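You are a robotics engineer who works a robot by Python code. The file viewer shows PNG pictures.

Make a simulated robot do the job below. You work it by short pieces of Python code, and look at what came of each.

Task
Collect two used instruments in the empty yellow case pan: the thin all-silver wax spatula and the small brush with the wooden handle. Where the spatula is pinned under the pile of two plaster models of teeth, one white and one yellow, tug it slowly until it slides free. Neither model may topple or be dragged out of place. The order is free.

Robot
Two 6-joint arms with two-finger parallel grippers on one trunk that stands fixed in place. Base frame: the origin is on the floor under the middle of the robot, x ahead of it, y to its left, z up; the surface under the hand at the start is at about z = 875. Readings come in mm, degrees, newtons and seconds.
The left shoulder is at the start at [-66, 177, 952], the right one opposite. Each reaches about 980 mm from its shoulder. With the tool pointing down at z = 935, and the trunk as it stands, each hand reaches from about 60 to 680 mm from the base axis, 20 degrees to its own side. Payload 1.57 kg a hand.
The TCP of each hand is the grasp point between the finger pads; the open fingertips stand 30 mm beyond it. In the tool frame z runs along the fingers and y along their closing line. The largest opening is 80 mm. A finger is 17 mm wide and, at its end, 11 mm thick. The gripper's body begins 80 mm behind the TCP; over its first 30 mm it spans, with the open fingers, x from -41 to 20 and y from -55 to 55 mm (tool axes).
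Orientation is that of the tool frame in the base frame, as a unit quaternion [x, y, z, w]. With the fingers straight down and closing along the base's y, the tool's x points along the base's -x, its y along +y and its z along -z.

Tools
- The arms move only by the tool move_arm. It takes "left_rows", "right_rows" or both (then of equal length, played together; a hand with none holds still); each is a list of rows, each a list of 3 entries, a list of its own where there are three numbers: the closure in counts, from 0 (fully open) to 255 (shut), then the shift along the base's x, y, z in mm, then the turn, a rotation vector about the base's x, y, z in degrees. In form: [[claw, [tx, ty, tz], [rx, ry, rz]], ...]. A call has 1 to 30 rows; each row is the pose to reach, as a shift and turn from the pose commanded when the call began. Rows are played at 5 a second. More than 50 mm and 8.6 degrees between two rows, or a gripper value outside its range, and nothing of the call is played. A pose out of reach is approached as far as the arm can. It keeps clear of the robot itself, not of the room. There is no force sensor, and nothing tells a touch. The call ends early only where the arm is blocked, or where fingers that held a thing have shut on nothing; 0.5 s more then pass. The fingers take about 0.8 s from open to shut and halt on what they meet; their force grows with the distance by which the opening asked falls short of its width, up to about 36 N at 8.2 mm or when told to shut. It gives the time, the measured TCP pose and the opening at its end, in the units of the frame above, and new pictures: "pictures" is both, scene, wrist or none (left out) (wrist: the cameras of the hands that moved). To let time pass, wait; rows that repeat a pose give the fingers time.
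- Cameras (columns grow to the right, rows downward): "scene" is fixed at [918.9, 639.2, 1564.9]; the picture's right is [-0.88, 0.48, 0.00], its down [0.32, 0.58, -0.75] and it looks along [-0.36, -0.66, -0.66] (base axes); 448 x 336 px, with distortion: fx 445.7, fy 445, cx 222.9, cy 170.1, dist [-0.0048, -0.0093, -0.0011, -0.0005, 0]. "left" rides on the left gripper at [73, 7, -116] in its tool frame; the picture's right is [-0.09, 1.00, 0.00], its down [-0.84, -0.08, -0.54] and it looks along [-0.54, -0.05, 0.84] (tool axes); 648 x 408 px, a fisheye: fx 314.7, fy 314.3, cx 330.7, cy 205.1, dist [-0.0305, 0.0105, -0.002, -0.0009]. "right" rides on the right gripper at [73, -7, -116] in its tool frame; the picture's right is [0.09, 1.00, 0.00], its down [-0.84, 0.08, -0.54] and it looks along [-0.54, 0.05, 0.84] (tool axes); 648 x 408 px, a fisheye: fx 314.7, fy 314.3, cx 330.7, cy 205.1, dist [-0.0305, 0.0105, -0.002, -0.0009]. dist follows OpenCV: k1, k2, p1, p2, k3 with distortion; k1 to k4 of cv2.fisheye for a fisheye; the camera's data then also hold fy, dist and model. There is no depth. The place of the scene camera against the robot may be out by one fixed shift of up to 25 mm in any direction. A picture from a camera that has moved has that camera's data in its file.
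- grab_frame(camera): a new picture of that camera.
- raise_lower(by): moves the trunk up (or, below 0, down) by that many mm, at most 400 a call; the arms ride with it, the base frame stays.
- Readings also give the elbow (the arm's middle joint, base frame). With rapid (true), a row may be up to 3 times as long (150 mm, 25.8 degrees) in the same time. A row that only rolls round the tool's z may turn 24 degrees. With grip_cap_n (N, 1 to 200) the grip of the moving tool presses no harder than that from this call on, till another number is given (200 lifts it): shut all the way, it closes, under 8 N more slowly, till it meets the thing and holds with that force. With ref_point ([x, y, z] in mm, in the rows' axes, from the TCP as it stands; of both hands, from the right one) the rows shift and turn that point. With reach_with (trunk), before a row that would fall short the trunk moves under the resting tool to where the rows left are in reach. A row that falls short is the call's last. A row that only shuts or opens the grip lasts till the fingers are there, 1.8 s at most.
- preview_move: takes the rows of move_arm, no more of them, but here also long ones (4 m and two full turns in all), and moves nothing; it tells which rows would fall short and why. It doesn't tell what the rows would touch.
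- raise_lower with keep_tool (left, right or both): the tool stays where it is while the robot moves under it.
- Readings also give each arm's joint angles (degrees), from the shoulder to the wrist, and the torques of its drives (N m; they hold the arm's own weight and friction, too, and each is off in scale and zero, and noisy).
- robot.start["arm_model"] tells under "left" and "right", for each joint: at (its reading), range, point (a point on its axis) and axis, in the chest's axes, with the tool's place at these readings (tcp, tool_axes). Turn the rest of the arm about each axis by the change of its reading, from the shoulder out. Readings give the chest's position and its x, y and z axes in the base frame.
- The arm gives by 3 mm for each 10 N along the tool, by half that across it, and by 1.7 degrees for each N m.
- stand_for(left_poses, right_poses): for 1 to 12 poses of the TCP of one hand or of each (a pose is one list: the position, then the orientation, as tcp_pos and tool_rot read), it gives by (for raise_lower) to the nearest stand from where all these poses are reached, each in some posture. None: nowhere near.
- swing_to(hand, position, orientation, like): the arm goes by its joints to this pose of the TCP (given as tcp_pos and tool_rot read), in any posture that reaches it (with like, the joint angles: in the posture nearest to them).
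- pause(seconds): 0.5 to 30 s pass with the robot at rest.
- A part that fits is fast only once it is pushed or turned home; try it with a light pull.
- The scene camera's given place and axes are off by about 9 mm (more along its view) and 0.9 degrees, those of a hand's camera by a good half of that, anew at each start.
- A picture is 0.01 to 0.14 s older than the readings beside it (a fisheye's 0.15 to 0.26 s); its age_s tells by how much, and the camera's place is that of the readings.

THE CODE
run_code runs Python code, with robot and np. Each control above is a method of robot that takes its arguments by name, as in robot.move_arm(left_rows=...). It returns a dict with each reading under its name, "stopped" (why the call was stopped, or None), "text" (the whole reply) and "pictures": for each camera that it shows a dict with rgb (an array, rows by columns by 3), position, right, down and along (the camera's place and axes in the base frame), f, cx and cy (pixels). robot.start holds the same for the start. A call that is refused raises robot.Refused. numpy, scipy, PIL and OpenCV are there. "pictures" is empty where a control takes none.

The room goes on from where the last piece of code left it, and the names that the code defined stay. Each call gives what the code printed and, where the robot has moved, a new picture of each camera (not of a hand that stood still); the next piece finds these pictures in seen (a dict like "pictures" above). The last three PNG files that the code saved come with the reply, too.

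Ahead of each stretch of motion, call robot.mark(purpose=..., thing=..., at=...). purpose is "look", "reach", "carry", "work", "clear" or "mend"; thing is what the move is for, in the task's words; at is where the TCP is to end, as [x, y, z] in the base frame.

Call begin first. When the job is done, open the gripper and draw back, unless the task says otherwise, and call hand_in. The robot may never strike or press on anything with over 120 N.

Request:
begin()

```text
The code runs in /workdir/runs/start0.
clock: 0.0
left_tcp_pos: [452.0, 214.7, 1176.5]
left_tool_rot: [0.0, 1.0, 0.0, 0.0]
left_gripper_width: 80.1
left_joint angles: [5.1, 14.7, 0.0, 52.6, 0.9, 80.4, -5.1]
left_joint torques: [-0.65, -17.73, 0.72, -10.32, 0.08, -0.09, -0.02]
left_elbow: [71.4, 185.3, 1264.1]
right_tcp_pos: [536.1, -139.9, 1134.4]
right_tool_rot: [0.0, 1.0, 0.0, 0.0]
right_gripper_width: 80.1
right_joint angles: [-4.0, 35.1, 0.0, 46.8, -0.7, 80.4, 4.0]
right_joint torques: [0.34, -21.31, 0.36, -9.21, 0.02, 0.22, 0.01]
right_elbow: [175.2, -162.5, 1193.9]
trunk travel left (down, up): [-237.0, 91.0]
chest position: [-96.7, -0.4, 957.9]
chest axes: [[0.9859, 0.0004, -0.1672], [-0.0004, 1.0, 0.0], [0.1672, 0.0001, 0.9859]]
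at 0 s; pictures: scene, right, left
```

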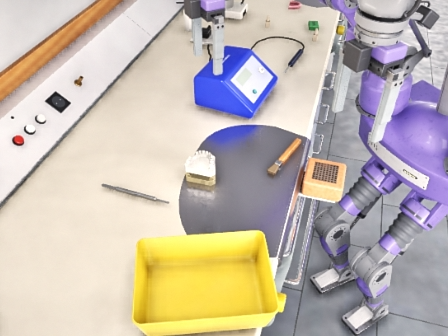

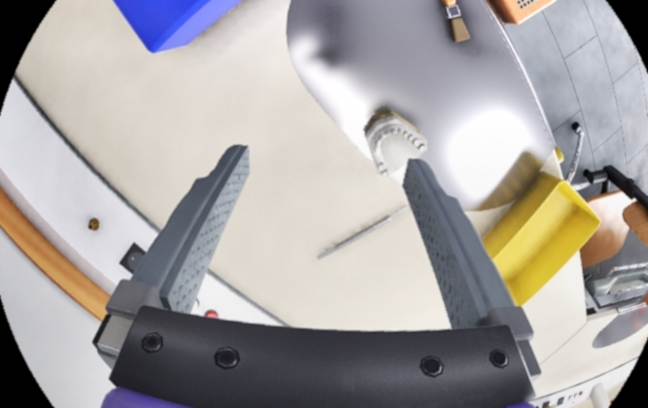

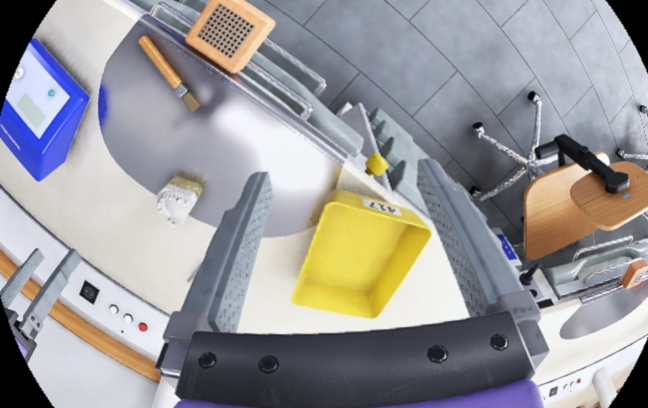

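```python
import cv2, json
from PIL import Image
print(robot.start.keys())
P=robot.start['pictures']
for k,v in P.items():
    print(k,{a:(b if a!='rgb' else b.shape) for a,b in v.items()})
print(robot.start['arm_model'])
def up(rgb,name,box=None,s=3):
    im=Image.fromarray(rgb)
    if box: im=im.crop(box)
    im=im.resize((int(im.width*s),int(im.height*s)),Image.BICUBIC); im.save(name)
up(P['scene']['rgb'],'s.png',(70,100,370,336),4.5)
up(P['right']['rgb'],'r.png',(290,0,610,310),4)
up(P['left']['rgb'],'l.png',(90,0,450,330),3.5)
```

```text
dict_keys(['stopped', 'text', 'clock', 'left_tcp_pos', 'left_tool_rot', 'left_gripper_width', 'left_joint angles', 'left_joint torques', 'left_elbow', 'right_tcp_pos', 'right_tool_rot', 'right_gripper_width', 'right_joint angles', 'right_joint torques', 'right_elbow', 'trunk travel left (down, up)', 'chest position', 'chest axes', 'pictures', 'arm_model'])
scene {'position': array([ 918.9,  639.2, 1564.9]), 'right': array([-0.877 ,  0.4805,  0.    ]), 'down': array([ 0.3192,  0.5827, -0.7474]), 'along': array([-0.3591, -0.6555, -0.6644]), 'f': 445.7, 'cx': 222.9, 'cy': 170.1, 'fy': 445.0, 'dist': array([-0.0048, -0.0093, -0.0011, -0.0005,  0.    ]), 'model': 'radial', 'age_s': 0.094, 'rgb': (336, 448, 3)}
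right {'position': array([ 464.3, -144.9, 1249.1]), 'right': array([-0.0936,  0.9956,  0.001 ]), 'down': array([0.8363, 0.078 , 0.5427]), 'along': array([ 0.5402,  0.0517, -0.8399]), 'f': 314.7, 'cx': 330.7, 'cy': 205.1, 'fy': 314.3, 'dist': array([-0.0305,  0.0105, -0.002 , -0.0009]), 'model': 'fisheye', 'age_s': 0.247, 'rgb': (408, 648, 3)}
left {'position': array([ 377.8,  220.6, 1292.4]), 'right': array([0.0912, 0.9958, 0.    ]), 'down': array([ 0.8369, -0.0766,  0.542 ]), 'along': array([ 0.5398, -0.0494, -0.8404]), 'f': 314.7, 'cx': 330.7, 'cy': 205.1, 'fy': 314.3, 'dist': array([-0.0305,  0.0105, -0.002 , -0.0009]), 'model': 'fisheye', 'age_s': 0.227, 'rgb': (408, 648, 3)}
{'left': {'at': [5.05, 14.74, 0.0, 52.55, 0.86, 80.41, -5.1], 'range': [[-129.0, 129.0], [-52.0, 84.0], [0.0, 0.0], [28.0, 167.0], [-164.0, 164.0], [-115.0, 115.0], [-172.0, 172.0]], 'point': [[30.0, 176.6, -161.9], [30.0, 176.6, 0.0], [56.1, 178.9, 99.6], [117.0, 184.2, 331.9], [367.5, 206.4, 524.5], [467.1, 215.2, 524.5], [478.0, 215.2, 460.4]], 'axis': [[0.0, 0.0, 1.0], [0.0, 0.0, 0.0], [0.0, 0.0, 0.0], [0.0, 0.0, 0.0], [-0.9961, -0.088, 0.0], [-0.088, 0.996, -0.015], [-0.1672, 0.0, 0.9859]], 'slides': [False, False, False, False, False, False, False], 'tcp': [503.9, 215.2, 307.6], 'tool_axes': [[-0.9859, -0.0004, -0.1672], [-0.0004, 1.0, -0.0001], [0.1672, 0.0, -0.9859]]}, 'right': {'at': [-4.0, 35.05, 0.0, 46.81, -0.68, 80.37, 4.04], 'range': [[-129.0, 129.0], [-52.0, 84.0], [0.0, 0.0], [28.0, 167.0], [-164.0, 164.0], [-115.0, 115.0], [-172.0, 172.0]], 'point': [[30.0, -176.6, -161.9], [30.0, -176.6, 0.0], [89.0, -172.4, 84.3], [226.6, -162.8, 280.9], [457.1, -146.7, 497.8], [556.8, -139.7, 497.8], [567.7, -139.7, 433.7]], 'axis': [[0.0, 0.0, -1.0], [0.0, 0.0, 0.0], [0.0, 0.0, 0.0], [0.0, 0.0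, 0.0], [0.9976, 0.0698, 0.0], [-0.0698, 0.9975, -0.0118], [0.1676, 0.0, -0.9859]], 'slides': [False, False, False, False, False, False, False], 'tcp': [593.7, -139.7, 280.9], 'tool_axes': [[-0.9859, -0.0004, -0.1676], [-0.0004, 1.0, 0.0], [0.1676, 0.0, -0.9859]]}}
at 0 s; pictures: s.png, r.png, l.png
```

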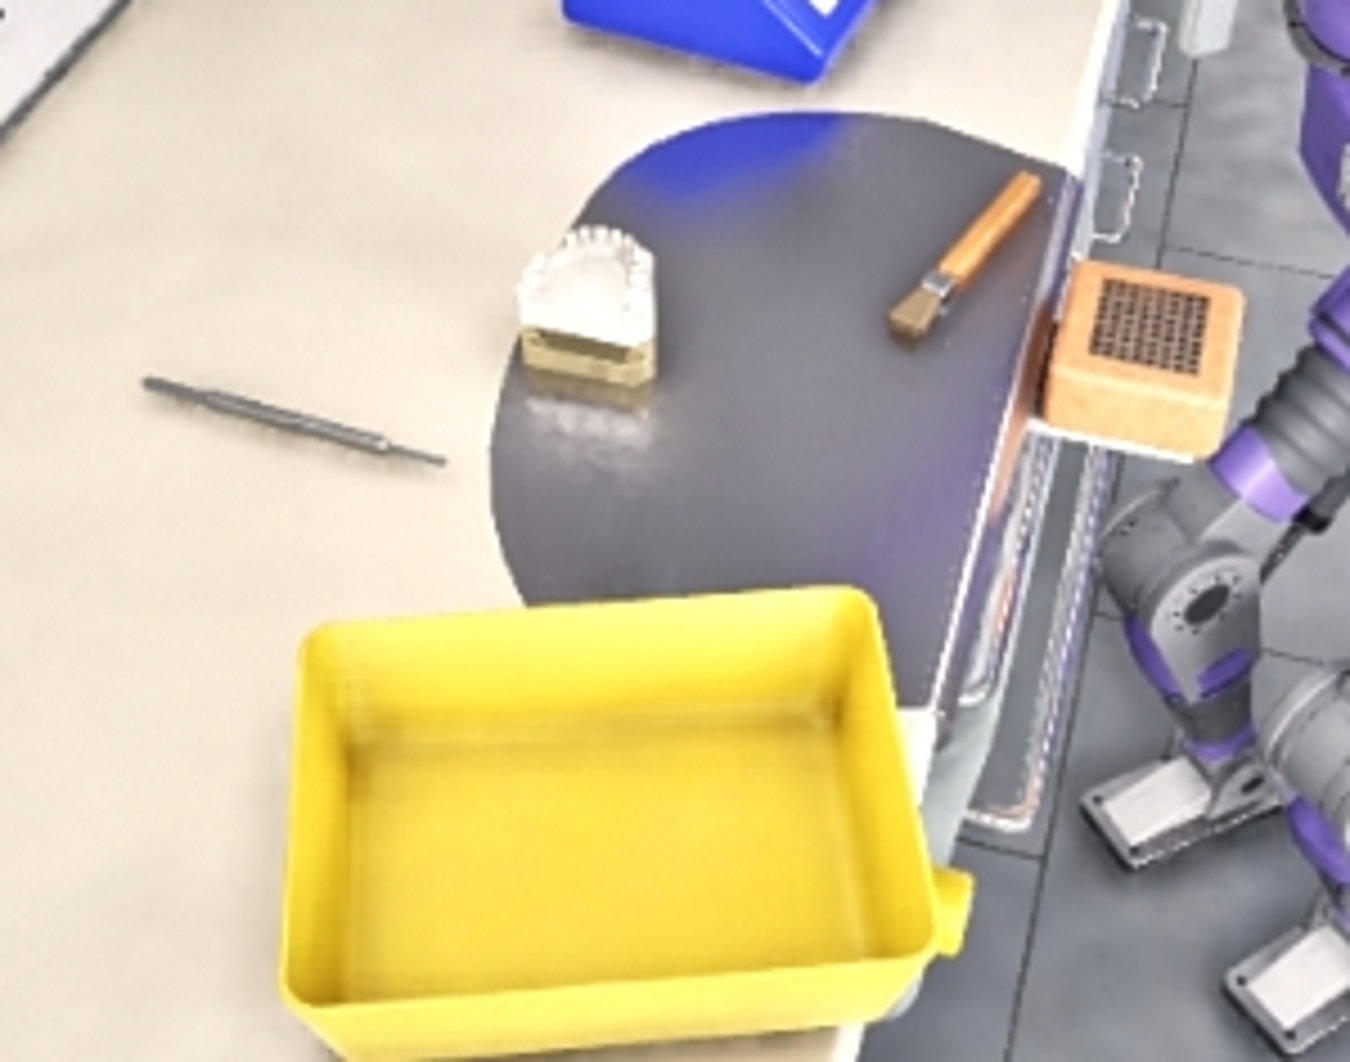

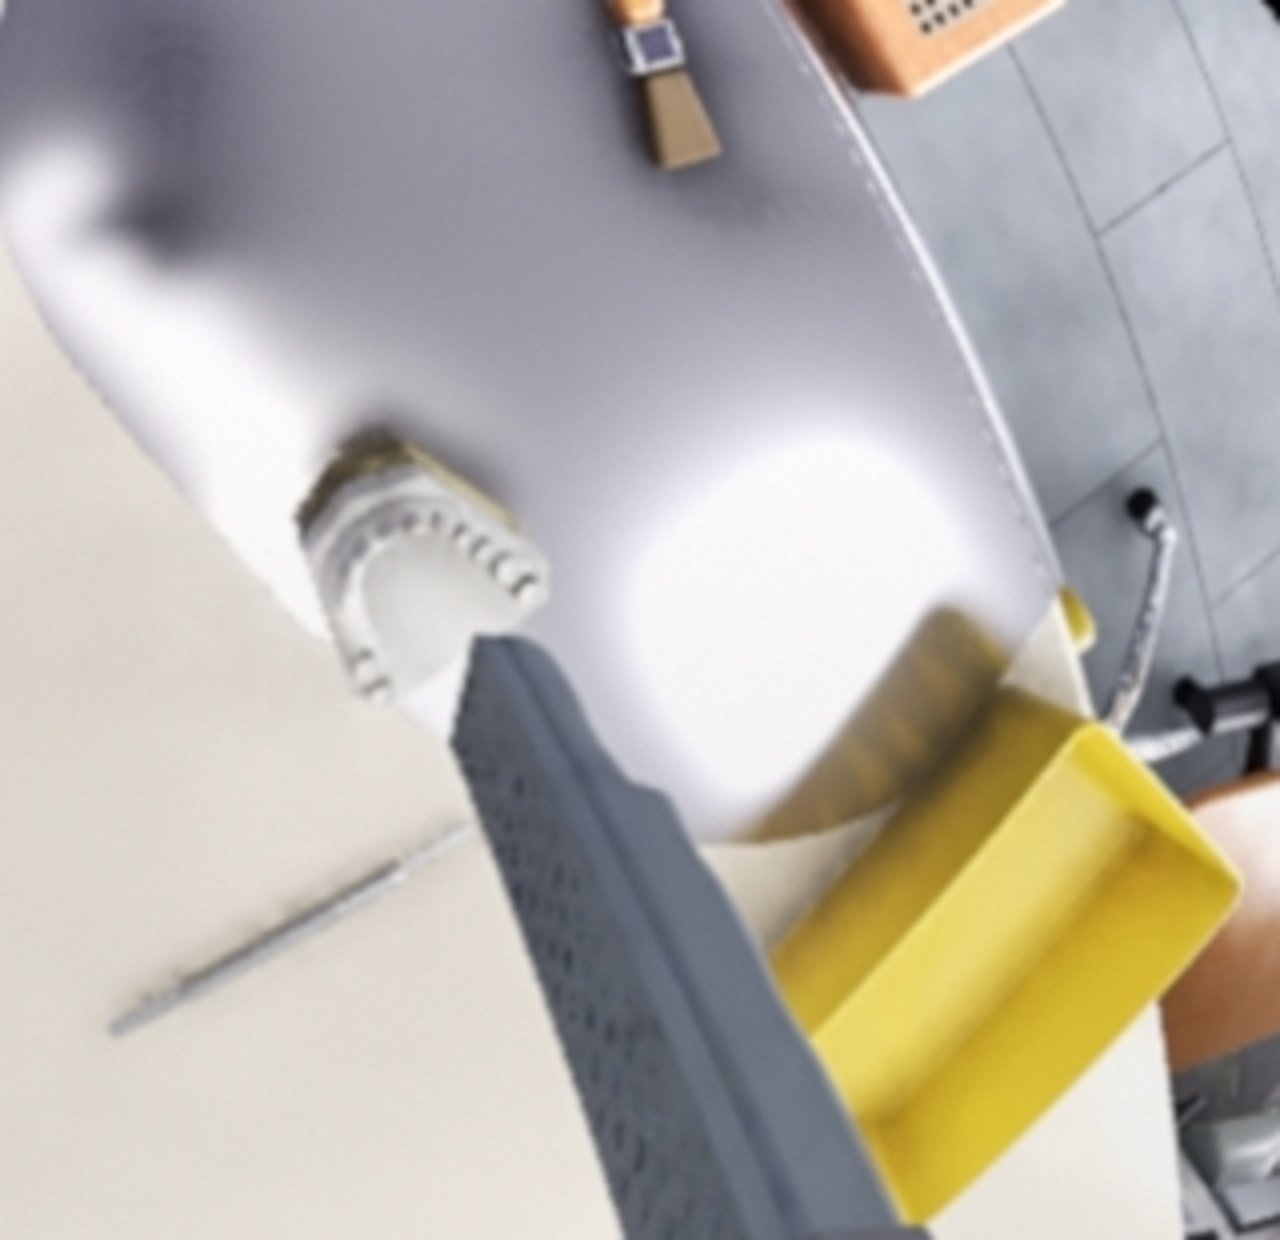

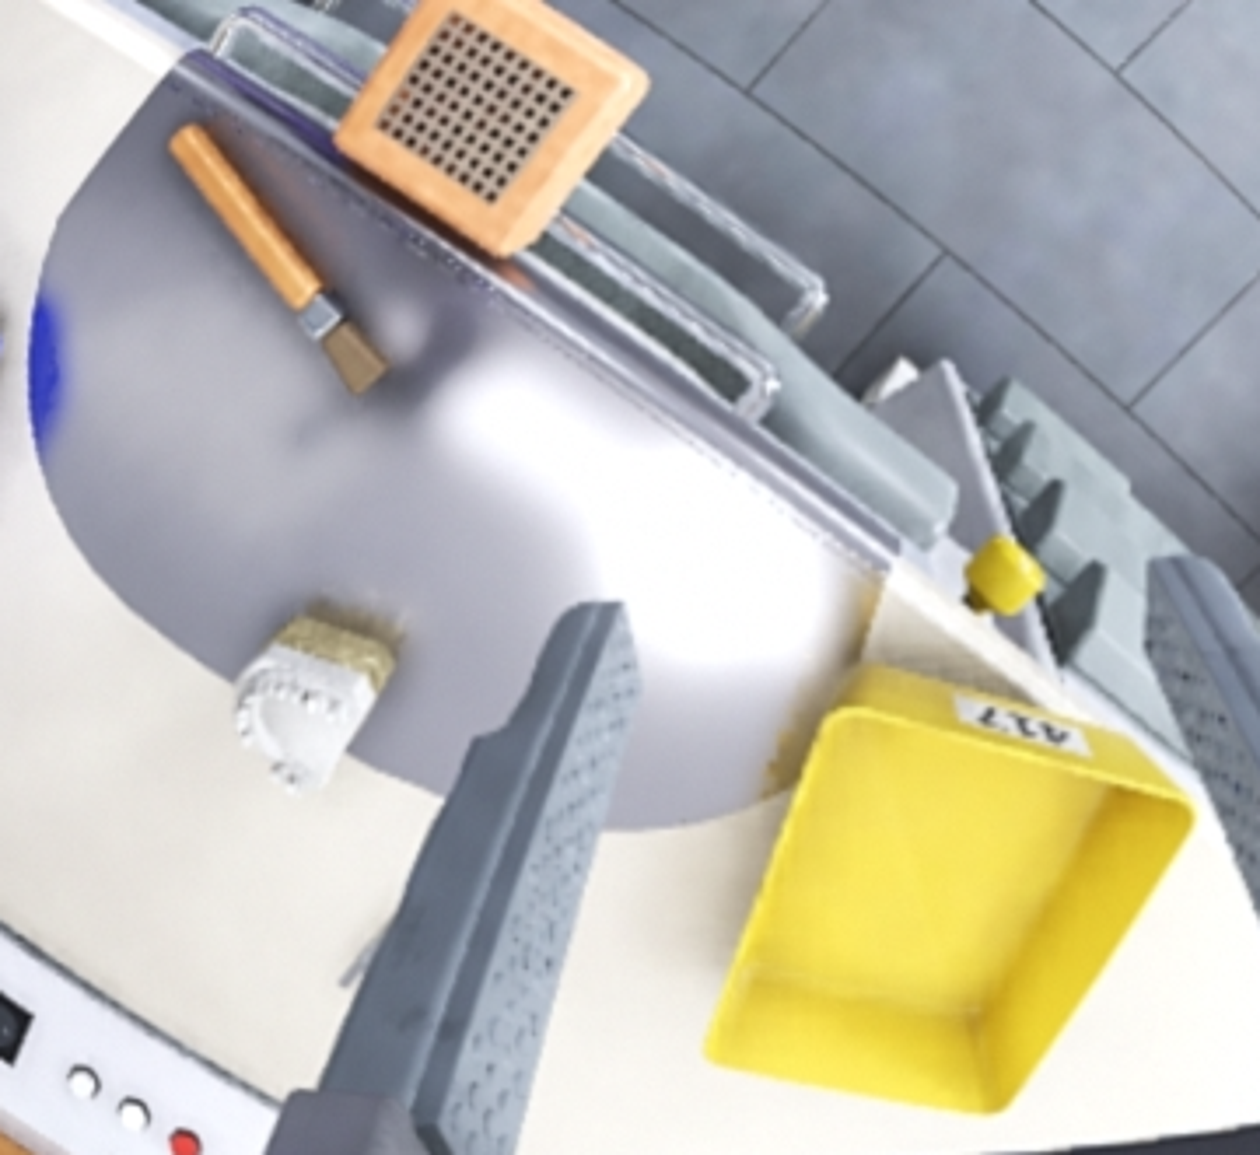

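```python
from scipy.spatial.transform import Rotation as Rot
def KD(c):
    return np.array([[c['f'],0,c['cx']],[0,c['fy'],c['cy']],[0,0,1.]]),np.array(c['dist'],float)
def axes(c): return np.array([c['right'],c['down'],c['along']],float)
def ray(c,uv):
    K,D=KD(c); p=np.array([[uv]],float)
    n=(cv2.fisheye.undistortPoints(p,K,D) if c['model']=='fisheye' else cv2.undistortPoints(p,K,D))[0,0]
    d=axes(c).T@np.array([n[0],n[1],1.]); return np.array(c['position'],float),d/np.linalg.norm(d)
def onz(c,uv,z):
    o,d=ray(c,uv); return o+d*(z-o[2])/d[2]
def proj(c,X):
    K,D=KD(c); X=np.atleast_2d(np.array(X,float)); q=(X-c['position'])@axes(c).T
    if c['model']=='fisheye': return cv2.fisheye.projectPoints(q[None],np.zeros(3),np.zeros(3),K,D)[0].reshape(-1,2)
    return cv2.projectPoints(q,np.zeros(3),np.zeros(3),K,D)[0].reshape(-1,2)
def tri(obs):
    A=np.zeros((3,3));b=np.zeros(3);R=[]
    for c,uv in obs:
        o,d=ray(c,uv);M=np.eye(3)-np.outer(d,d);A+=M;b+=M@o;R.append((o,M))
    X=np.linalg.solve(A,b); return X.round(1),[round(float(np.linalg.norm(M@(X-o))),1) for o,M in R]
def ortho(c,z,xr,yr,s=2,grid=50):
    # picture: up=+x, left=+y
    xs=np.arange(xr[1],xr[0],-1/s); ys=np.arange(yr[1],yr[0],-1/s)
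    X,Y=np.meshgrid(xs,ys,indexing='ij')
    uv=proj(c,np.stack([X.ravel(),Y.ravel(),np.full(X.size,z)],1)).reshape(*X.shape,2).astype(np.float32)
    im=cv2.remap(c['rgb'],uv[...,0],uv[...,1],cv2.INTER_CUBIC).copy()
    if grid:
        ov=im.copy()
        for x in range(int(np.ceil(xr[0]/grid)*grid),int(xr[1]),grid):
            r=int((xr[1]-x)*s); cv2.line(ov,(0,r),(im.shape[1],r),(255,0,0),1); cv2.putText(im,str(x),(2,r-2),0,0.4,(200,0,0),1);cv2.putText(ov,str(x),(2,r-2),0,0.4,(200,0,0),1)
        for y in range(int(np.ceil(yr[0]/grid)*grid),int(yr[1]),grid):
            r=int((yr[1]-y)*s); cv2.line(ov,(r,0),(r,im.shape[0]),(255,0,0),1); cv2.putText(im,str(y),(r+2,12),0,0.4,(200,0,0),1);cv2.putText(ov,str(y),(r+2,12),0,0.4,(200,0,0),1)
        im=cv2.addWeighted(im,0.7,ov,0.3,0)
    return im
S,Rr,L=P['scene'],P['right'],P['left']
s_=lambda x,y:(70+x/4.5-.5,100+y/4.5-.5)
r_=lambda x,y:(290+x/4-.5,y/4-.5)
l_=lambda x,y:(90+x/3.5-.5,y/3.5-.5)
print('ferrule',tri([(S,s_(937,283)),(Rr,r_(653,45)),(L,l_(320,318))]),tri([(Rr,r_(653,45)),(L,l_(320,318))]))
print('handle end',tri([(S,s_(1030,176)),(L,l_(184,133))]))
print('spat far',tri([(S,s_(143,382)),(Rr,r_(110,1031)),(L,l_(342,986))]),tri([(Rr,r_(110,1031)),(L,l_(342,986))]))
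print('spat collar',tri([(S,s_(385,445)),(Rr,r_(400,872))]))
for n,p in dict(far=(143,382),near=(447,462),c1=(385,445),c2=(210,399)).items(): print(n,onz(S,s_(*p),878))
for n,c in P.items(): Image.fromarray(ortho(c,877,(200,800),(-250,450),1.6)).save(f'o_{n}.png')
```

```text
ferrule (array([423.7,  -1.1, 877.2]), [3.2, 5.7, 7.7]) (array([425.1,  -2. , 874.2]), [6.4, 6.4])
handle end (array([337.7, -35.1, 894.6]), [0.1, 0.1])
spat far (array([ 810.8, -131.3,  871.8]), [2.5, 3.3, 4.9]) (array([ 820.2, -133.9,  862.2]), [1.7, 1.7])
spat collar (array([719.6, -33. , 873.2]), [0.2, 0.2])
far [ 809.6601935 -126.9186914  878.       ]
near [699.2392623   -3.23366242 878.        ]
c1 [720.82630276 -28.05489273 878.        ]
c2 [784.35618163 -99.18361807 878.        ]
at 0 s; pictures: o_scene.png, o_right.png, o_left.png
```

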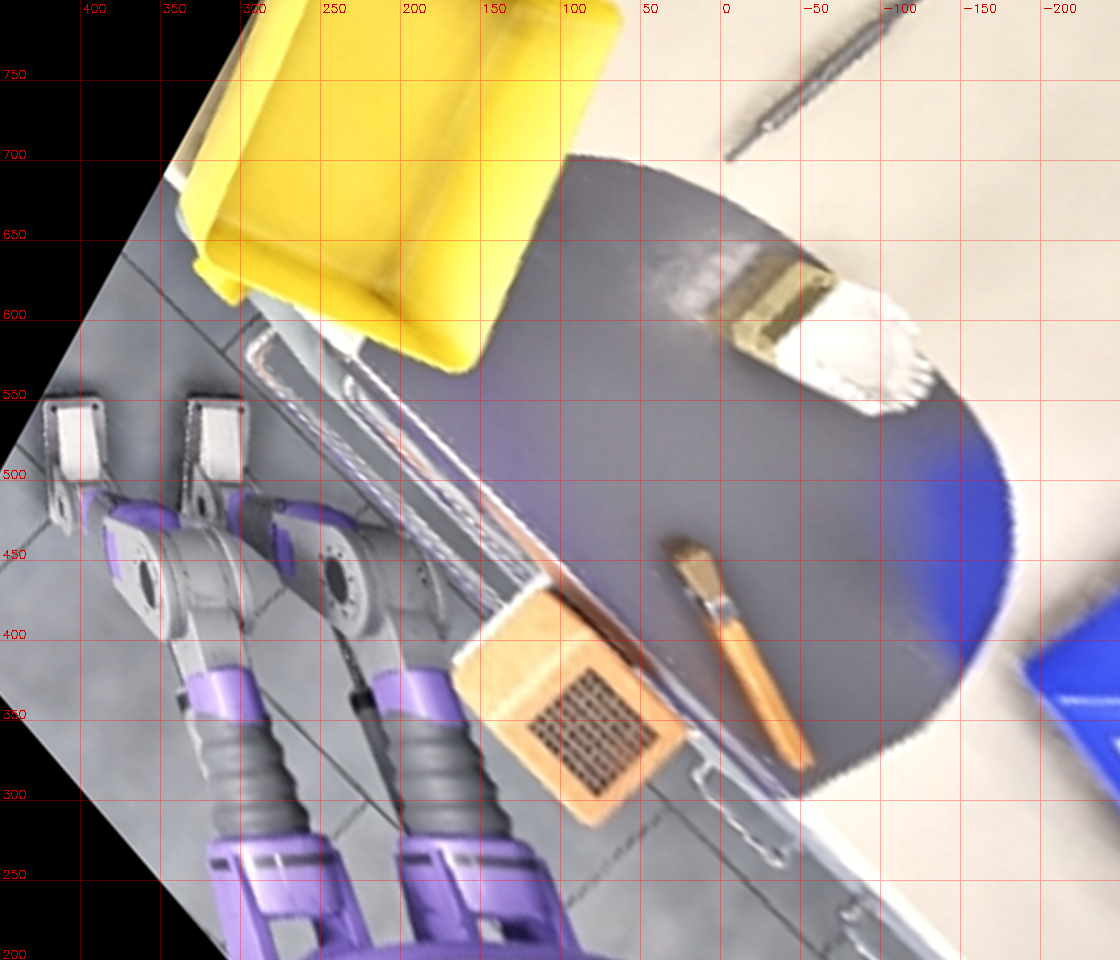

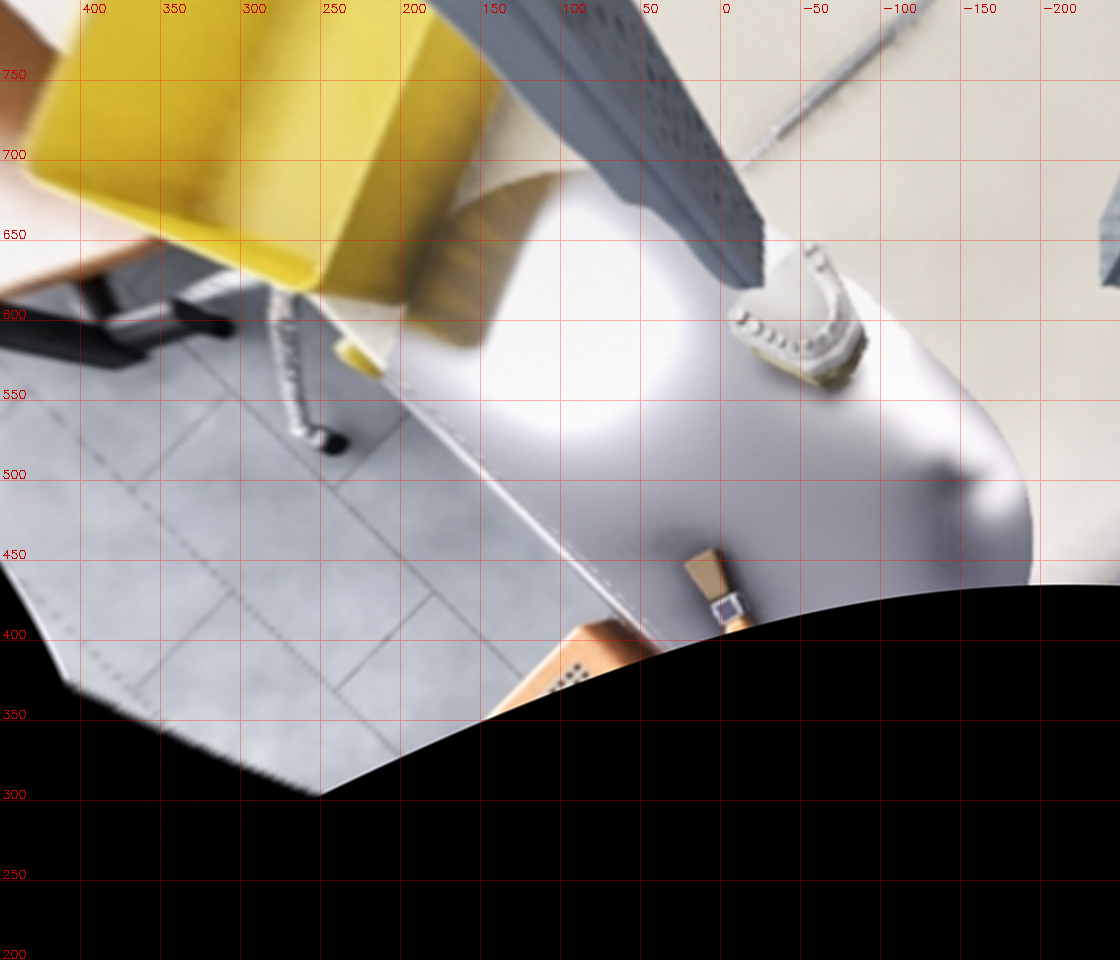

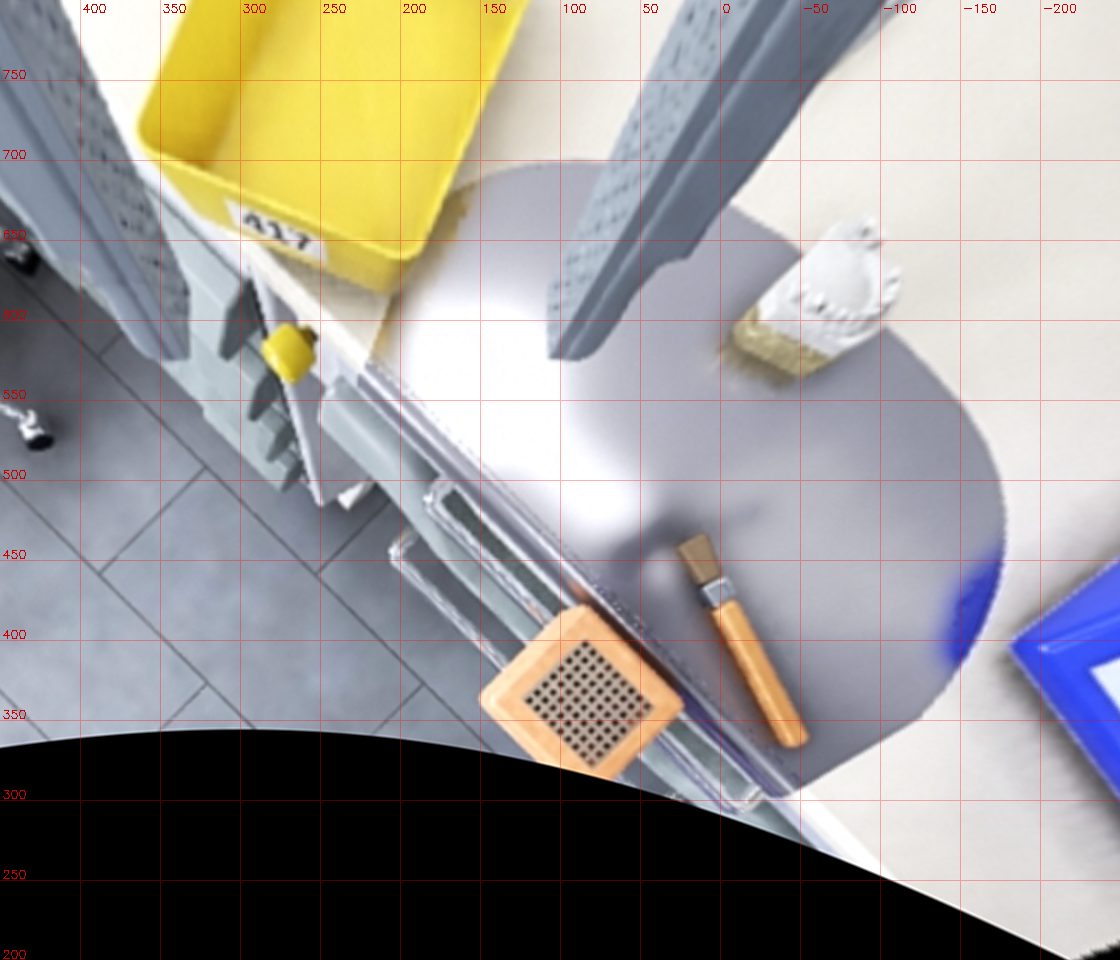

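```python
print('pan rim near-right',tri([(S,s_(866,592)),(Rr,r_(1092,727)),(L,l_(835,713))]))
print('pan rim near-left',tri([(S,s_(930,950)),(Rr,r_(1240,885)),(L,l_(1192,810))]))
print('pan rim far-right',tri([(S,s_(308,630)),(Rr,r_(760,1120)),(L,l_(708,1057))]),tri([(S,s_(308,630)),(L,l_(708,1057))]))
print('pan rim far-left',tri([(S,s_(287,1000)),(L,l_(1000,1110))]))
print('model top',tri([(S,s_(595,232)),(Rr,r_(375,525)),(L,l_(245,700))]))
def quat(yaw,tilt=0,tdir=None):
    # yaw about z from the start orientation; tilt leans the fingers outward toward heading tdir
    R=Rot.from_euler('z',yaw,degrees=True)*Rot.from_quat([0,1,0,0])
    if tdir is None: tdir=yaw
    a=np.radians(tdir); ax=np.array([np.sin(a),-np.cos(a),0])
    return (Rot.from_rotvec(ax*np.radians(tilt))*R)
for tilt in (0,10,20,30):
    q=quat(-48,tilt).as_quat().tolist()
    print(tilt,'R spat',robot.stand_for(right_poses=[[752,-66,905]+q])['text'])
    print(tilt,'L spat',robot.stand_for(left_poses=[[752,-66,905]+q])['text'])
    q=quat(-23,tilt).as_quat().tolist()
    print(tilt,'R pan',robot.stand_for(right_poses=[[740,225,910]+q])['text'])
    print(tilt,'L pan',robot.stand_for(left_poses=[[740,225,910]+q])['text'])
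up(S['rgb'],'s.png',None,3)
```

```text
pan rim near-right (array([598.3, 198.4, 935.7]), [3.1, 2.7, 4.8])
pan rim near-left (array([662.7, 346.1, 932. ]), [2.4, 5.2, 5.8])
pan rim far-right (array([796.2, 117.8, 938.2]), [9.9, 13.1, 4.6]) (array([804.2, 111.6, 935.5]), [0.9, 0.9])
pan rim far-left (array([868. , 259.9, 932.9]), [0.9, 0.9])
model top (array([580. , -73.9, 917.3]), [5.0, 6.2, 6.2])
0 R spat by: None
0 L spat by: None
0 R pan by: None
0 L pan by: None
10 R spat by: None
10 L spat by: None
10 R pan by: None
10 L pan by: None
20 R spat by: None
20 L spat by: None
20 R pan by: None
20 L pan by: None
30 R spat by: None
30 L spat by: None
30 R pan by: None
30 L pan by: None
at 0 s; pictures: scene, s.png
```

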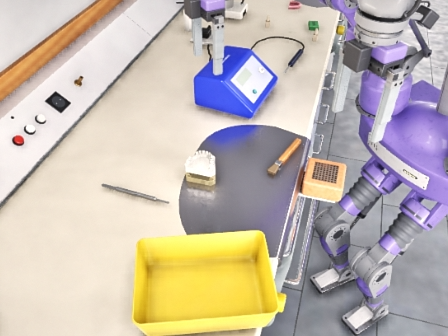

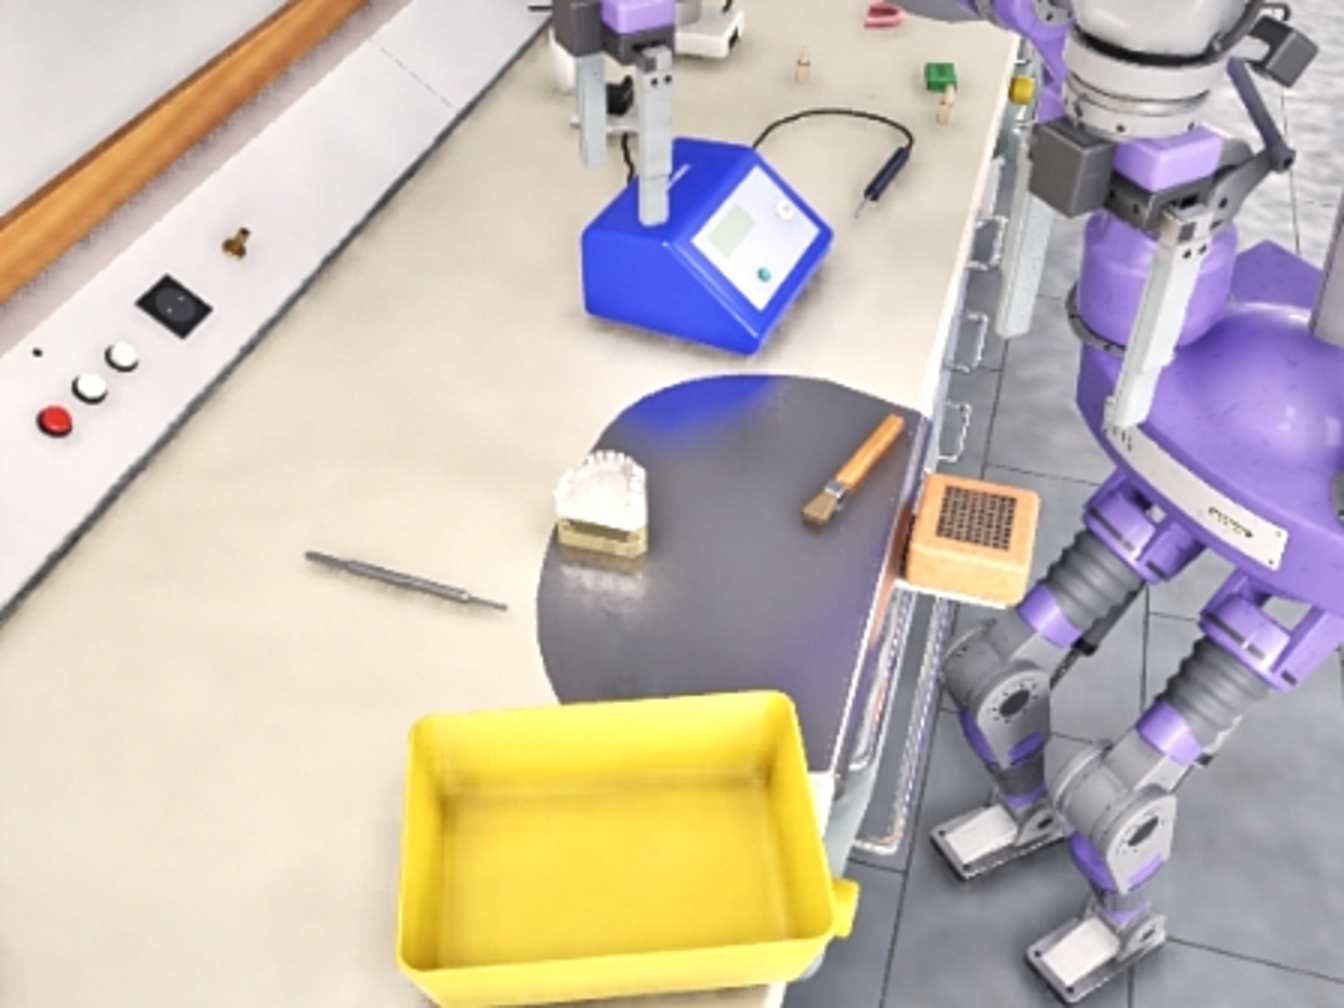

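```python
def wc(tcp,R): return np.array(tcp)-220*R.apply([0,0,1])
SH={'left':np.array([-66,177,952.]),'right':np.array([-66,-177,952.])}
for x in (600,620,630,640,650,660,680,700):
    R=quat(0,0); p=[x,177,905]
    print(x,np.linalg.norm(wc(p,R)-SH['left']).round(),robot.stand_for(left_poses=[p+R.as_quat().tolist()])['text'])
for t in (35,40,45,50,55):
    R=quat(-48,t); tip=np.array([750,-66,882.]); p=(tip-30*R.apply([0,0,1])).tolist()
    print(t,'L',np.linalg.norm(wc(p,R)-SH['left']).round(),robot.stand_for(left_poses=[p+R.as_quat().tolist()])['text'],'R',np.linalg.norm(wc(p,R)-SH['right']).round(),robot.stand_for(right_poses=[p+R.as_quat().tolist()])['text'])
R0=Rot.from_quat([0,1,0,0])
for t in (30,35,40,45):
    R=quat(-48,t); p=np.array([750,-66,882.])-30*R.apply([0,0,1])
    print(t,robot.preview_move(left_rows=[[0,(p-robot.start['left_tcp_pos']).tolist(),(R*R0.inv()).as_rotvec(degrees=True).tolist()]])['text'])
```

```text
600 688.0 by: 0.0
620 707.0 by: 0.0
630 717.0 by: 0.0
640 727.0 by: None
650 737.0 by: None
660 746.0 by: None
680 766.0 by: None
700 785.0 by: None
35 L 745.0 by: None R 764.0 by: None
40 L 729.0 by: None R 755.0 by: None
45 L 715.0 by: 0.0 R 746.0 by: None
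50 L 701.0 by: 0.0 R 739.0 by: None
55 L 689.0 by: 0.0 R 732.0 by: None
30 left hand would fall short: row 1 (row 1: the arm is stretched; short by 22.0 mm and 3.0 degrees; the last pose is in reach with the trunk moved by 50.0 mm; with reach_with the robot looks for a place from which the rows are in reach)
35 every row is in reach
40 every row is in reach
45 every row is in reach
at 0 s; pictures: scene
```

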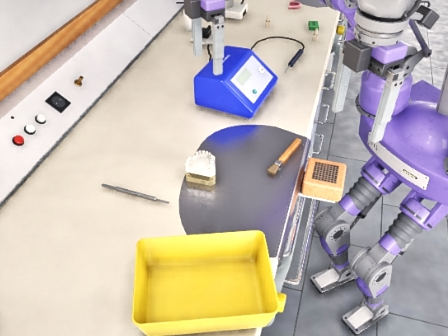

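```python
def pv(p,R,hand='left'):
    return robot.preview_move(**{hand+'_rows':[[0,(np.array(p)-robot.start[hand+'_tcp_pos']).tolist(),(R*R0.inv()).as_rotvec(degrees=True).tolist()]]})['text']
h=np.array([np.cos(np.radians(-48)),np.sin(np.radians(-48)),0])
for back in (0,15):
  for t in (15,20,25,28,31,33):
    R=quat(-48,t); p=np.array([750,-66,882.])-back*h-30*R.apply([0,0,1])
    print(back,t,np.linalg.norm(wc(p,R)-SH['left']).round(),pv(p,R)[:210])
for t in (0,10,15,20,25,30):
    R=quat(-23,t); p=np.array([725,235,888.])-30*R.apply([0,0,1])
    print('pan',t,np.linalg.norm(wc(p,R)-SH['left']).round(),pv(p,R)[:210])
for t in (0,15,25,30,35):
    R=quat(27,t); p=np.array([390,-20,882.])-30*R.apply([0,0,1])
    print('brush',t,pv(p,R)[:210])
```

```text
0 15 815.0 left hand would fall short: row 1 (row 1: the arm is stretched; short by 147.0 mm and 15.0 degrees; no clear posture reaches the last pose from here; with reach_with the robot looks for a place from which the r
0 20 797.0 left hand would fall short: row 1 (row 1: the arm is stretched; short by 109.0 mm and 11.0 degrees; no clear posture reaches the last pose from here; it does with the tool turned by [-2.0, -29.0, 7.0] degrees a
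0 25 779.0 left hand would fall short: row 1 (row 1: the arm is stretched; short by 70.0 mm and 7.0 degrees; the last pose is in reach with the trunk moved by 50.0 mm; with reach_with the robot looks for a place from whic
0 28 769.0 left hand would fall short: row 1 (row 1: the arm is stretched; short by 36.0 mm and 4.0 degrees; the last pose is in reach with the trunk moved by 50.0 mm; with reach_with the robot looks for a place from whic
0 31 758.0 left hand would fall short: row 1 (row 1: the arm is stretched; short by 12.0 mm and 1.0 degrees; the last pose is in reach with the trunk moved by 50.0 mm; with reach_with the robot looks for a place from whic
0 33 752.0 every row is in reach
15 15 803.0 left hand would fall short: row 1 (row 1: the arm is stretched; short by 126.0 mm and 13.0 degrees; no clear posture reaches the last pose from here; it does with the tool turned by [-2.0, -29.0, 5.0] degrees a
15 20 785.0 left hand would fall short: row 1 (row 1: the arm is stretched; short by 83.0 mm and 9.0 degrees; no clear posture reaches the last pose from here; it does with the tool turned by [-2.0, -29.0, 7.0] degrees abo
15 25 767.0 left hand would fall short: row 1 (row 1: the arm is stretched; short by 36.0 mm and 4.0 degrees; the last pose is in reach with the trunk moved by 50.0 mm; with reach_with the robot looks for a place from whic
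15 28 757.0 left hand would fall short: row 1 (row 1: the arm is stretched; short by 8.0 mm and 1.0 degrees; the last pose is in reach with the trunk moved by 50.0 mm; with reach_with the robot looks for a place from which
15 31 747.0 every row is in reach
15 33 740.0 every row is in reach
pan 0 815.0 left hand would fall short: row 1 (row 1: the arm is stretched; short by 138.0 mm and 9.0 degrees; no clear posture reaches the last pose from here; with reach_with the robot looks for a place from which the ro
pan 10 776.0 left hand would fall short: row 1 (row 1: the arm is stretched; short by 64.0 mm and 4.0 degrees; the last pose is in reach with the trunk moved by 50.0 mm; with reach_with the robot looks for a place from whic
pan 15 757.0 left hand would fall short: row 1 (row 1: the arm is stretched; short by 18.0 mm and 1.0 degrees; the last pose is in reach with the trunk moved by 50.0 mm; with reach_with the robot looks for a place from whic
pan 20 738.0 every row is in reach
pan 25 719.0 every row is in reach
pan 30 701.0 every row is in reach
brush 0 every row is in reach
brush 15 every row is in reach
brush 25 every row is in reach
brush 30 every row is in reach
brush 35 every row is in reach
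at 0 s; pictures: scene
```

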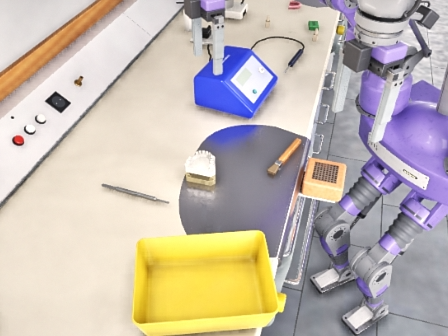

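```python
import re
for dz in (0,150):
  for d in (725,735,745,755,765,775,785,795,810):
    R=quat(0,30); w=SH['left']+np.array([np.sqrt(d*d-dz*dz),0,dz]); p=w+220*R.apply([0,0,1])
    print(dz,d,pv(p,R)[40:190])
im=cv2.resize(S['rgb'][0:160,310:448],None,fx=7,fy=7,interpolation=cv2.INTER_CUBIC)
T=np.array(robot.start['left_tcp_pos'])
for q in ([73,7,-116],[0,40,30],[0,-40,30],[20,55,-80],[-41,55,-80],[-41,-55,-80],[0,0,-220]):
    uv=proj(S,T+R0.apply(q))[0]; cv2.circle(im,(int((uv[0]-310+.5)*7),int((uv[1]+.5)*7)),6,(255,0,0),-1)
Image.fromarray(im).save('g.png')
```

```text
0 725 
0 735 
0 745 
0 755 
0 765 : the arm is stretched; short by 11.0 mm and 1.0 degrees; the last pose is in reach with the trunk moved by 50.0 mm; with reach_with the robot looks f
0 775 : the arm is stretched; short by 35.0 mm and 2.0 degrees; the last pose is in reach with the trunk moved by 50.0 mm; with reach_with the robot looks f
0 785 : the arm is stretched; short by 57.0 mm and 3.0 degrees; no clear posture reaches the last pose from here; with reach_with the robot looks for a plac
0 795 : the arm is stretched; short by 80.0 mm and 4.0 degrees; no clear posture reaches the last pose from here; with reach_with the robot looks for a plac
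0 810 : the arm is stretched; short by 118.0 mm and 6.0 degrees; no clear posture reaches the last pose from here; with reach_with the robot looks for a pla
150 725 
150 735 
150 745 
150 755 : the arm is stretched; short by 11.0 mm and 1.0 degrees; the last pose is in reach with the trunk moved by 50.0 mm; with reach_with the robot looks f
150 765 : the arm is stretched; short by 38.0 mm and 2.0 degrees; the last pose is in reach with the trunk moved by 50.0 mm; with reach_with the robot looks f
150 775 : the arm is stretched; short by 63.0 mm and 4.0 degrees; the last pose is in reach with the trunk moved by 50.0 mm; with reach_with the robot looks f
150 785 : the arm is stretched; short by 93.0 mm and 6.0 degrees; no clear posture reaches the last pose from here; it does with the tool turned by [0.0, -30.
150 795 : the arm is stretched; short by 118.0 mm and 8.0 degrees; no clear posture reaches the last pose from here; it does with the tool turned by [0.0, -30
150 810 : the arm is stretched; short by 154.0 mm and 10.0 degrees; no clear posture reaches the last pose from here; with reach_with the robot looks for a pl
at 0 s; pictures: scene, g.png
```

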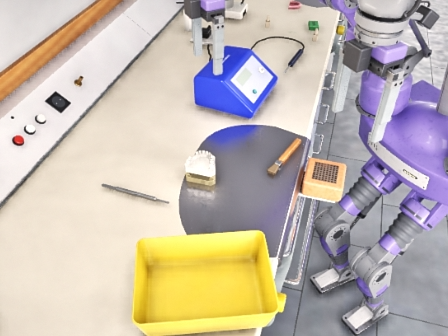

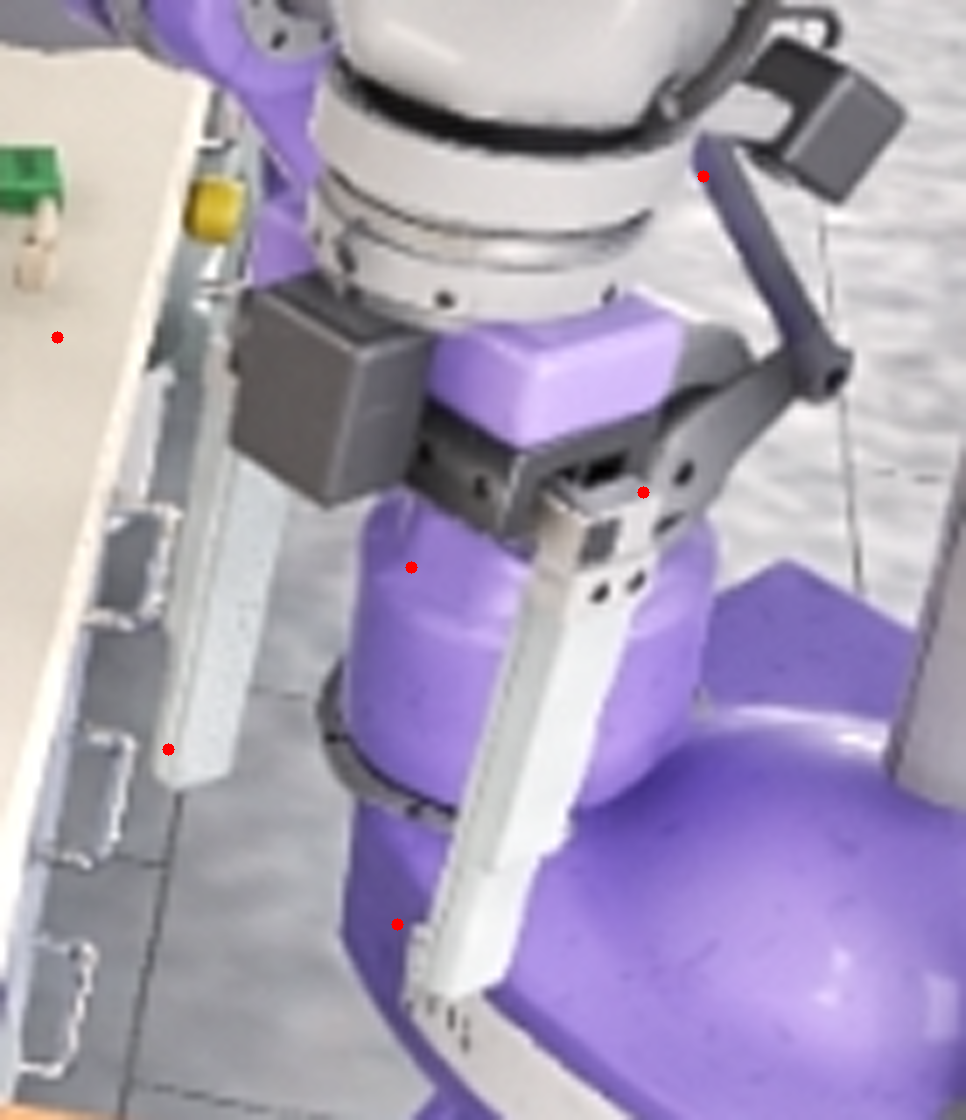

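```python
from scipy.spatial.transform import Slerp
from scipy.special import comb
cmd={'p':np.array(robot.start['left_tcp_pos'],float),'R':R0,'g':0}
def tz(R): return R.apply([0,0,1.])
def tcp_of(tip,R): return np.array(tip,float)-30*tz(R)
def plan(ctrl,R1,g1,n,rspan=(0,1),gspan=(0,1)):
    pts=np.array([cmd['p']]+[np.array(c,float) for c in ctrl]); k=len(pts)-1
    u=np.linspace(0,1,400); B=np.stack([comb(k,i)*u**i*(1-u)**(k-i) for i in range(k+1)],1)@pts
    s=np.r_[0,np.cumsum(np.linalg.norm(np.diff(B,axis=0),axis=1))+1e-9*np.arange(1,400)]; s/=s[-1]
    sl=Slerp([0,1],Rot.concatenate([cmd['R'],R1])); rows=[]
    for i in range(1,n+1):
        t=i/n; e=3*t*t-2*t**3
        p=np.array([np.interp(e,s,B[:,j]) for j in range(3)])
        R=sl(float(np.clip((e-rspan[0])/(rspan[1]-rspan[0]),0,1)))
        g=cmd['g']+(g1-cmd['g'])*np.clip((e-gspan[0])/(gspan[1]-gspan[0]),0,1)
        rows.append([int(round(g)),(p-cmd['p']).round(2).tolist(),(R*cmd['R'].inv()).as_rotvec(degrees=True).round(3).tolist()])
    return rows
log=[dict(robot.start)]
def go(rows,**kw):
    t=robot.preview_move(left_rows=rows)['text']
    if 'every row is in reach' not in t: print('NOT MOVED',t); return None
    r=robot.move_arm(left_rows=rows,**kw)
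    cmd['p']=cmd['p']+rows[-1][1]; cmd['R']=Rot.from_rotvec(rows[-1][2],degrees=True)*cmd['R']; cmd['g']=rows[-1][0]
    log.append(r); print(r['text']); 
    print('cmd',cmd['p'].round(1),'err',(np.array(r['left_tcp_pos'])-cmd['p']).round(1),(Rot.from_quat(r['left_tool_rot'])*cmd['R'].inv()).as_rotvec(degrees=True).round(2),'stopped',r['stopped'])
    return r
Rb=quat(26.5,23); gb=tcp_of([392,-16,882],Rb); pre=gb-65*tz(Rb)
rows=plan([pre-70*tz(Rb)+[40,50,0],pre],Rb,120,14)
robot.mark(purpose='reach',thing='small brush with the wooden handle',at=gb.round(1).tolist())
r=go(rows)
```

```text
clock: 3.3
left_tcp_pos: [359.6, -31.4, 970.7]
left_tool_rot: [-0.224, 0.954, 0.047, 0.193]
left_gripper_width: 42.7
left_joint angles: [-38.9, -2.4, 0.0, 102.1, -27.8, 74.0, 70.2]
left_joint torques: [-2.14, -12.72, 0.8, -11.07, -0.08, -0.26, 0.0]
left_elbow: [-21.8, 185.0, 1292.1]
right_tcp_pos: [536.2, -139.9, 1134.4]
right_tool_rot: [0.0, 1.0, 0.0, 0.0]
right_gripper_width: 80.1
right_joint angles: [-4.0, 35.1, 0.0, 46.8, -0.7, 80.4, 4.0]
right_joint torques: [0.14, -22.01, 0.36, -9.02, 0.06, 0.18, 0.03]
right_elbow: [175.2, -162.5, 1193.9]
left joints allow a turn about the tool's z of: [240.0, -100.0]
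trunk travel left (down, up): [-237.0, 91.0]
chest position: [-96.6, -0.4, 957.9]
chest axes: [[0.9859, 0.0, -0.1673], [0.0, 1.0, 0.0], [0.1673, 0.0, 0.9859]]
cmd [358.8 -32.6 969.4] err [0.8 1.2 1.2] [ 0.13  0.16 -0.04] stopped None
at 3 s; pictures: scene, left
```

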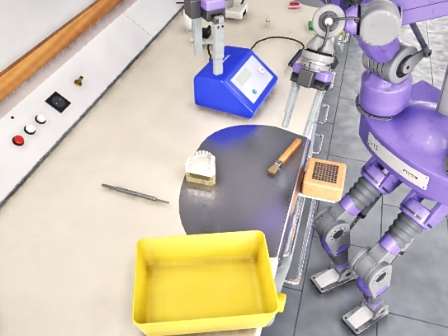

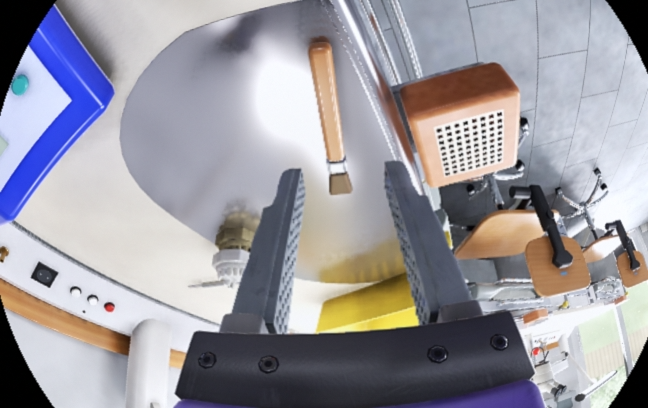

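```python
def avg(cam,n=6):
    fr=[robot.grab_frame(camera=cam)['pictures'][cam] for _ in range(n)]
    c=dict(fr[-1]); c['rgb']=np.mean([f['rgb'] for f in fr],0).astype(np.uint8); return c
L1=seen['left']; S1=seen['scene']; r1=log[-1]
def zoom(c,box,s,name,marks=()):
    x0,y0,x1,y1=box
    im=cv2.resize(c['rgb'][y0:y1,x0:x1],None,fx=s,fy=s,interpolation=cv2.INTER_CUBIC)
    st=10 if s>=5 else 20
    for x in range(-(-x0//st)*st,x1,st):
        X=int((x-x0+.5)*s); cv2.line(im,(X,0),(X,8),(255,0,0),1); cv2.putText(im,str(x),(X-12,20),0,0.4,(255,0,0),1)
    for y in range(-(-y0//st)*st,y1,st):
        Y=int((y-y0+.5)*s); cv2.line(im,(0,Y),(8,Y),(255,0,0),1); cv2.putText(im,str(y),(10,Y+4),0,0.4,(255,0,0),1)
    for m in marks:
        uv=proj(c,m)[0]; cv2.circle(im,(int((uv[0]-x0+.5)*s),int((uv[1]-y0+.5)*s)),3,(255,0,0),-1)
    Image.fromarray(im).save(name)
def tips(r):
    R=Rot.from_quat(r['left_tool_rot']); w=r['left_gripper_width']/2
    return [np.array(r['left_tcp_pos'])+R.apply([x,y,z]) for x in (8.5,-8.5) for y in (w,-w) for z in (30,0,-30)]
zoom(L1,(260,20,530,230),5,'a.png',tips(r1))
zoom(L,(120,0,290,200),6,'b.png',tips(robot.start))
zoom(S1,(250,90,360,210),10,'c.png',tips(r1))
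print({k:v for k,v in L1.items() if k!='rgb'})
```

```text
{'position': array([ 255.7,  -78.8, 1049.6]), 'right': array([-0.3674,  0.9292,  0.0405]), 'down': array([0.5369, 0.1763, 0.825 ]), 'along': array([ 0.7594,  0.3249, -0.5637]), 'f': 314.7, 'cx': 330.7, 'cy': 205.1, 'fy': 314.3, 'dist': array([-0.0305,  0.0105, -0.002 , -0.0009]), 'model': 'fisheye', 'age_s': 0.253}
at 3 s; pictures: a.png, b.png, c.png
```

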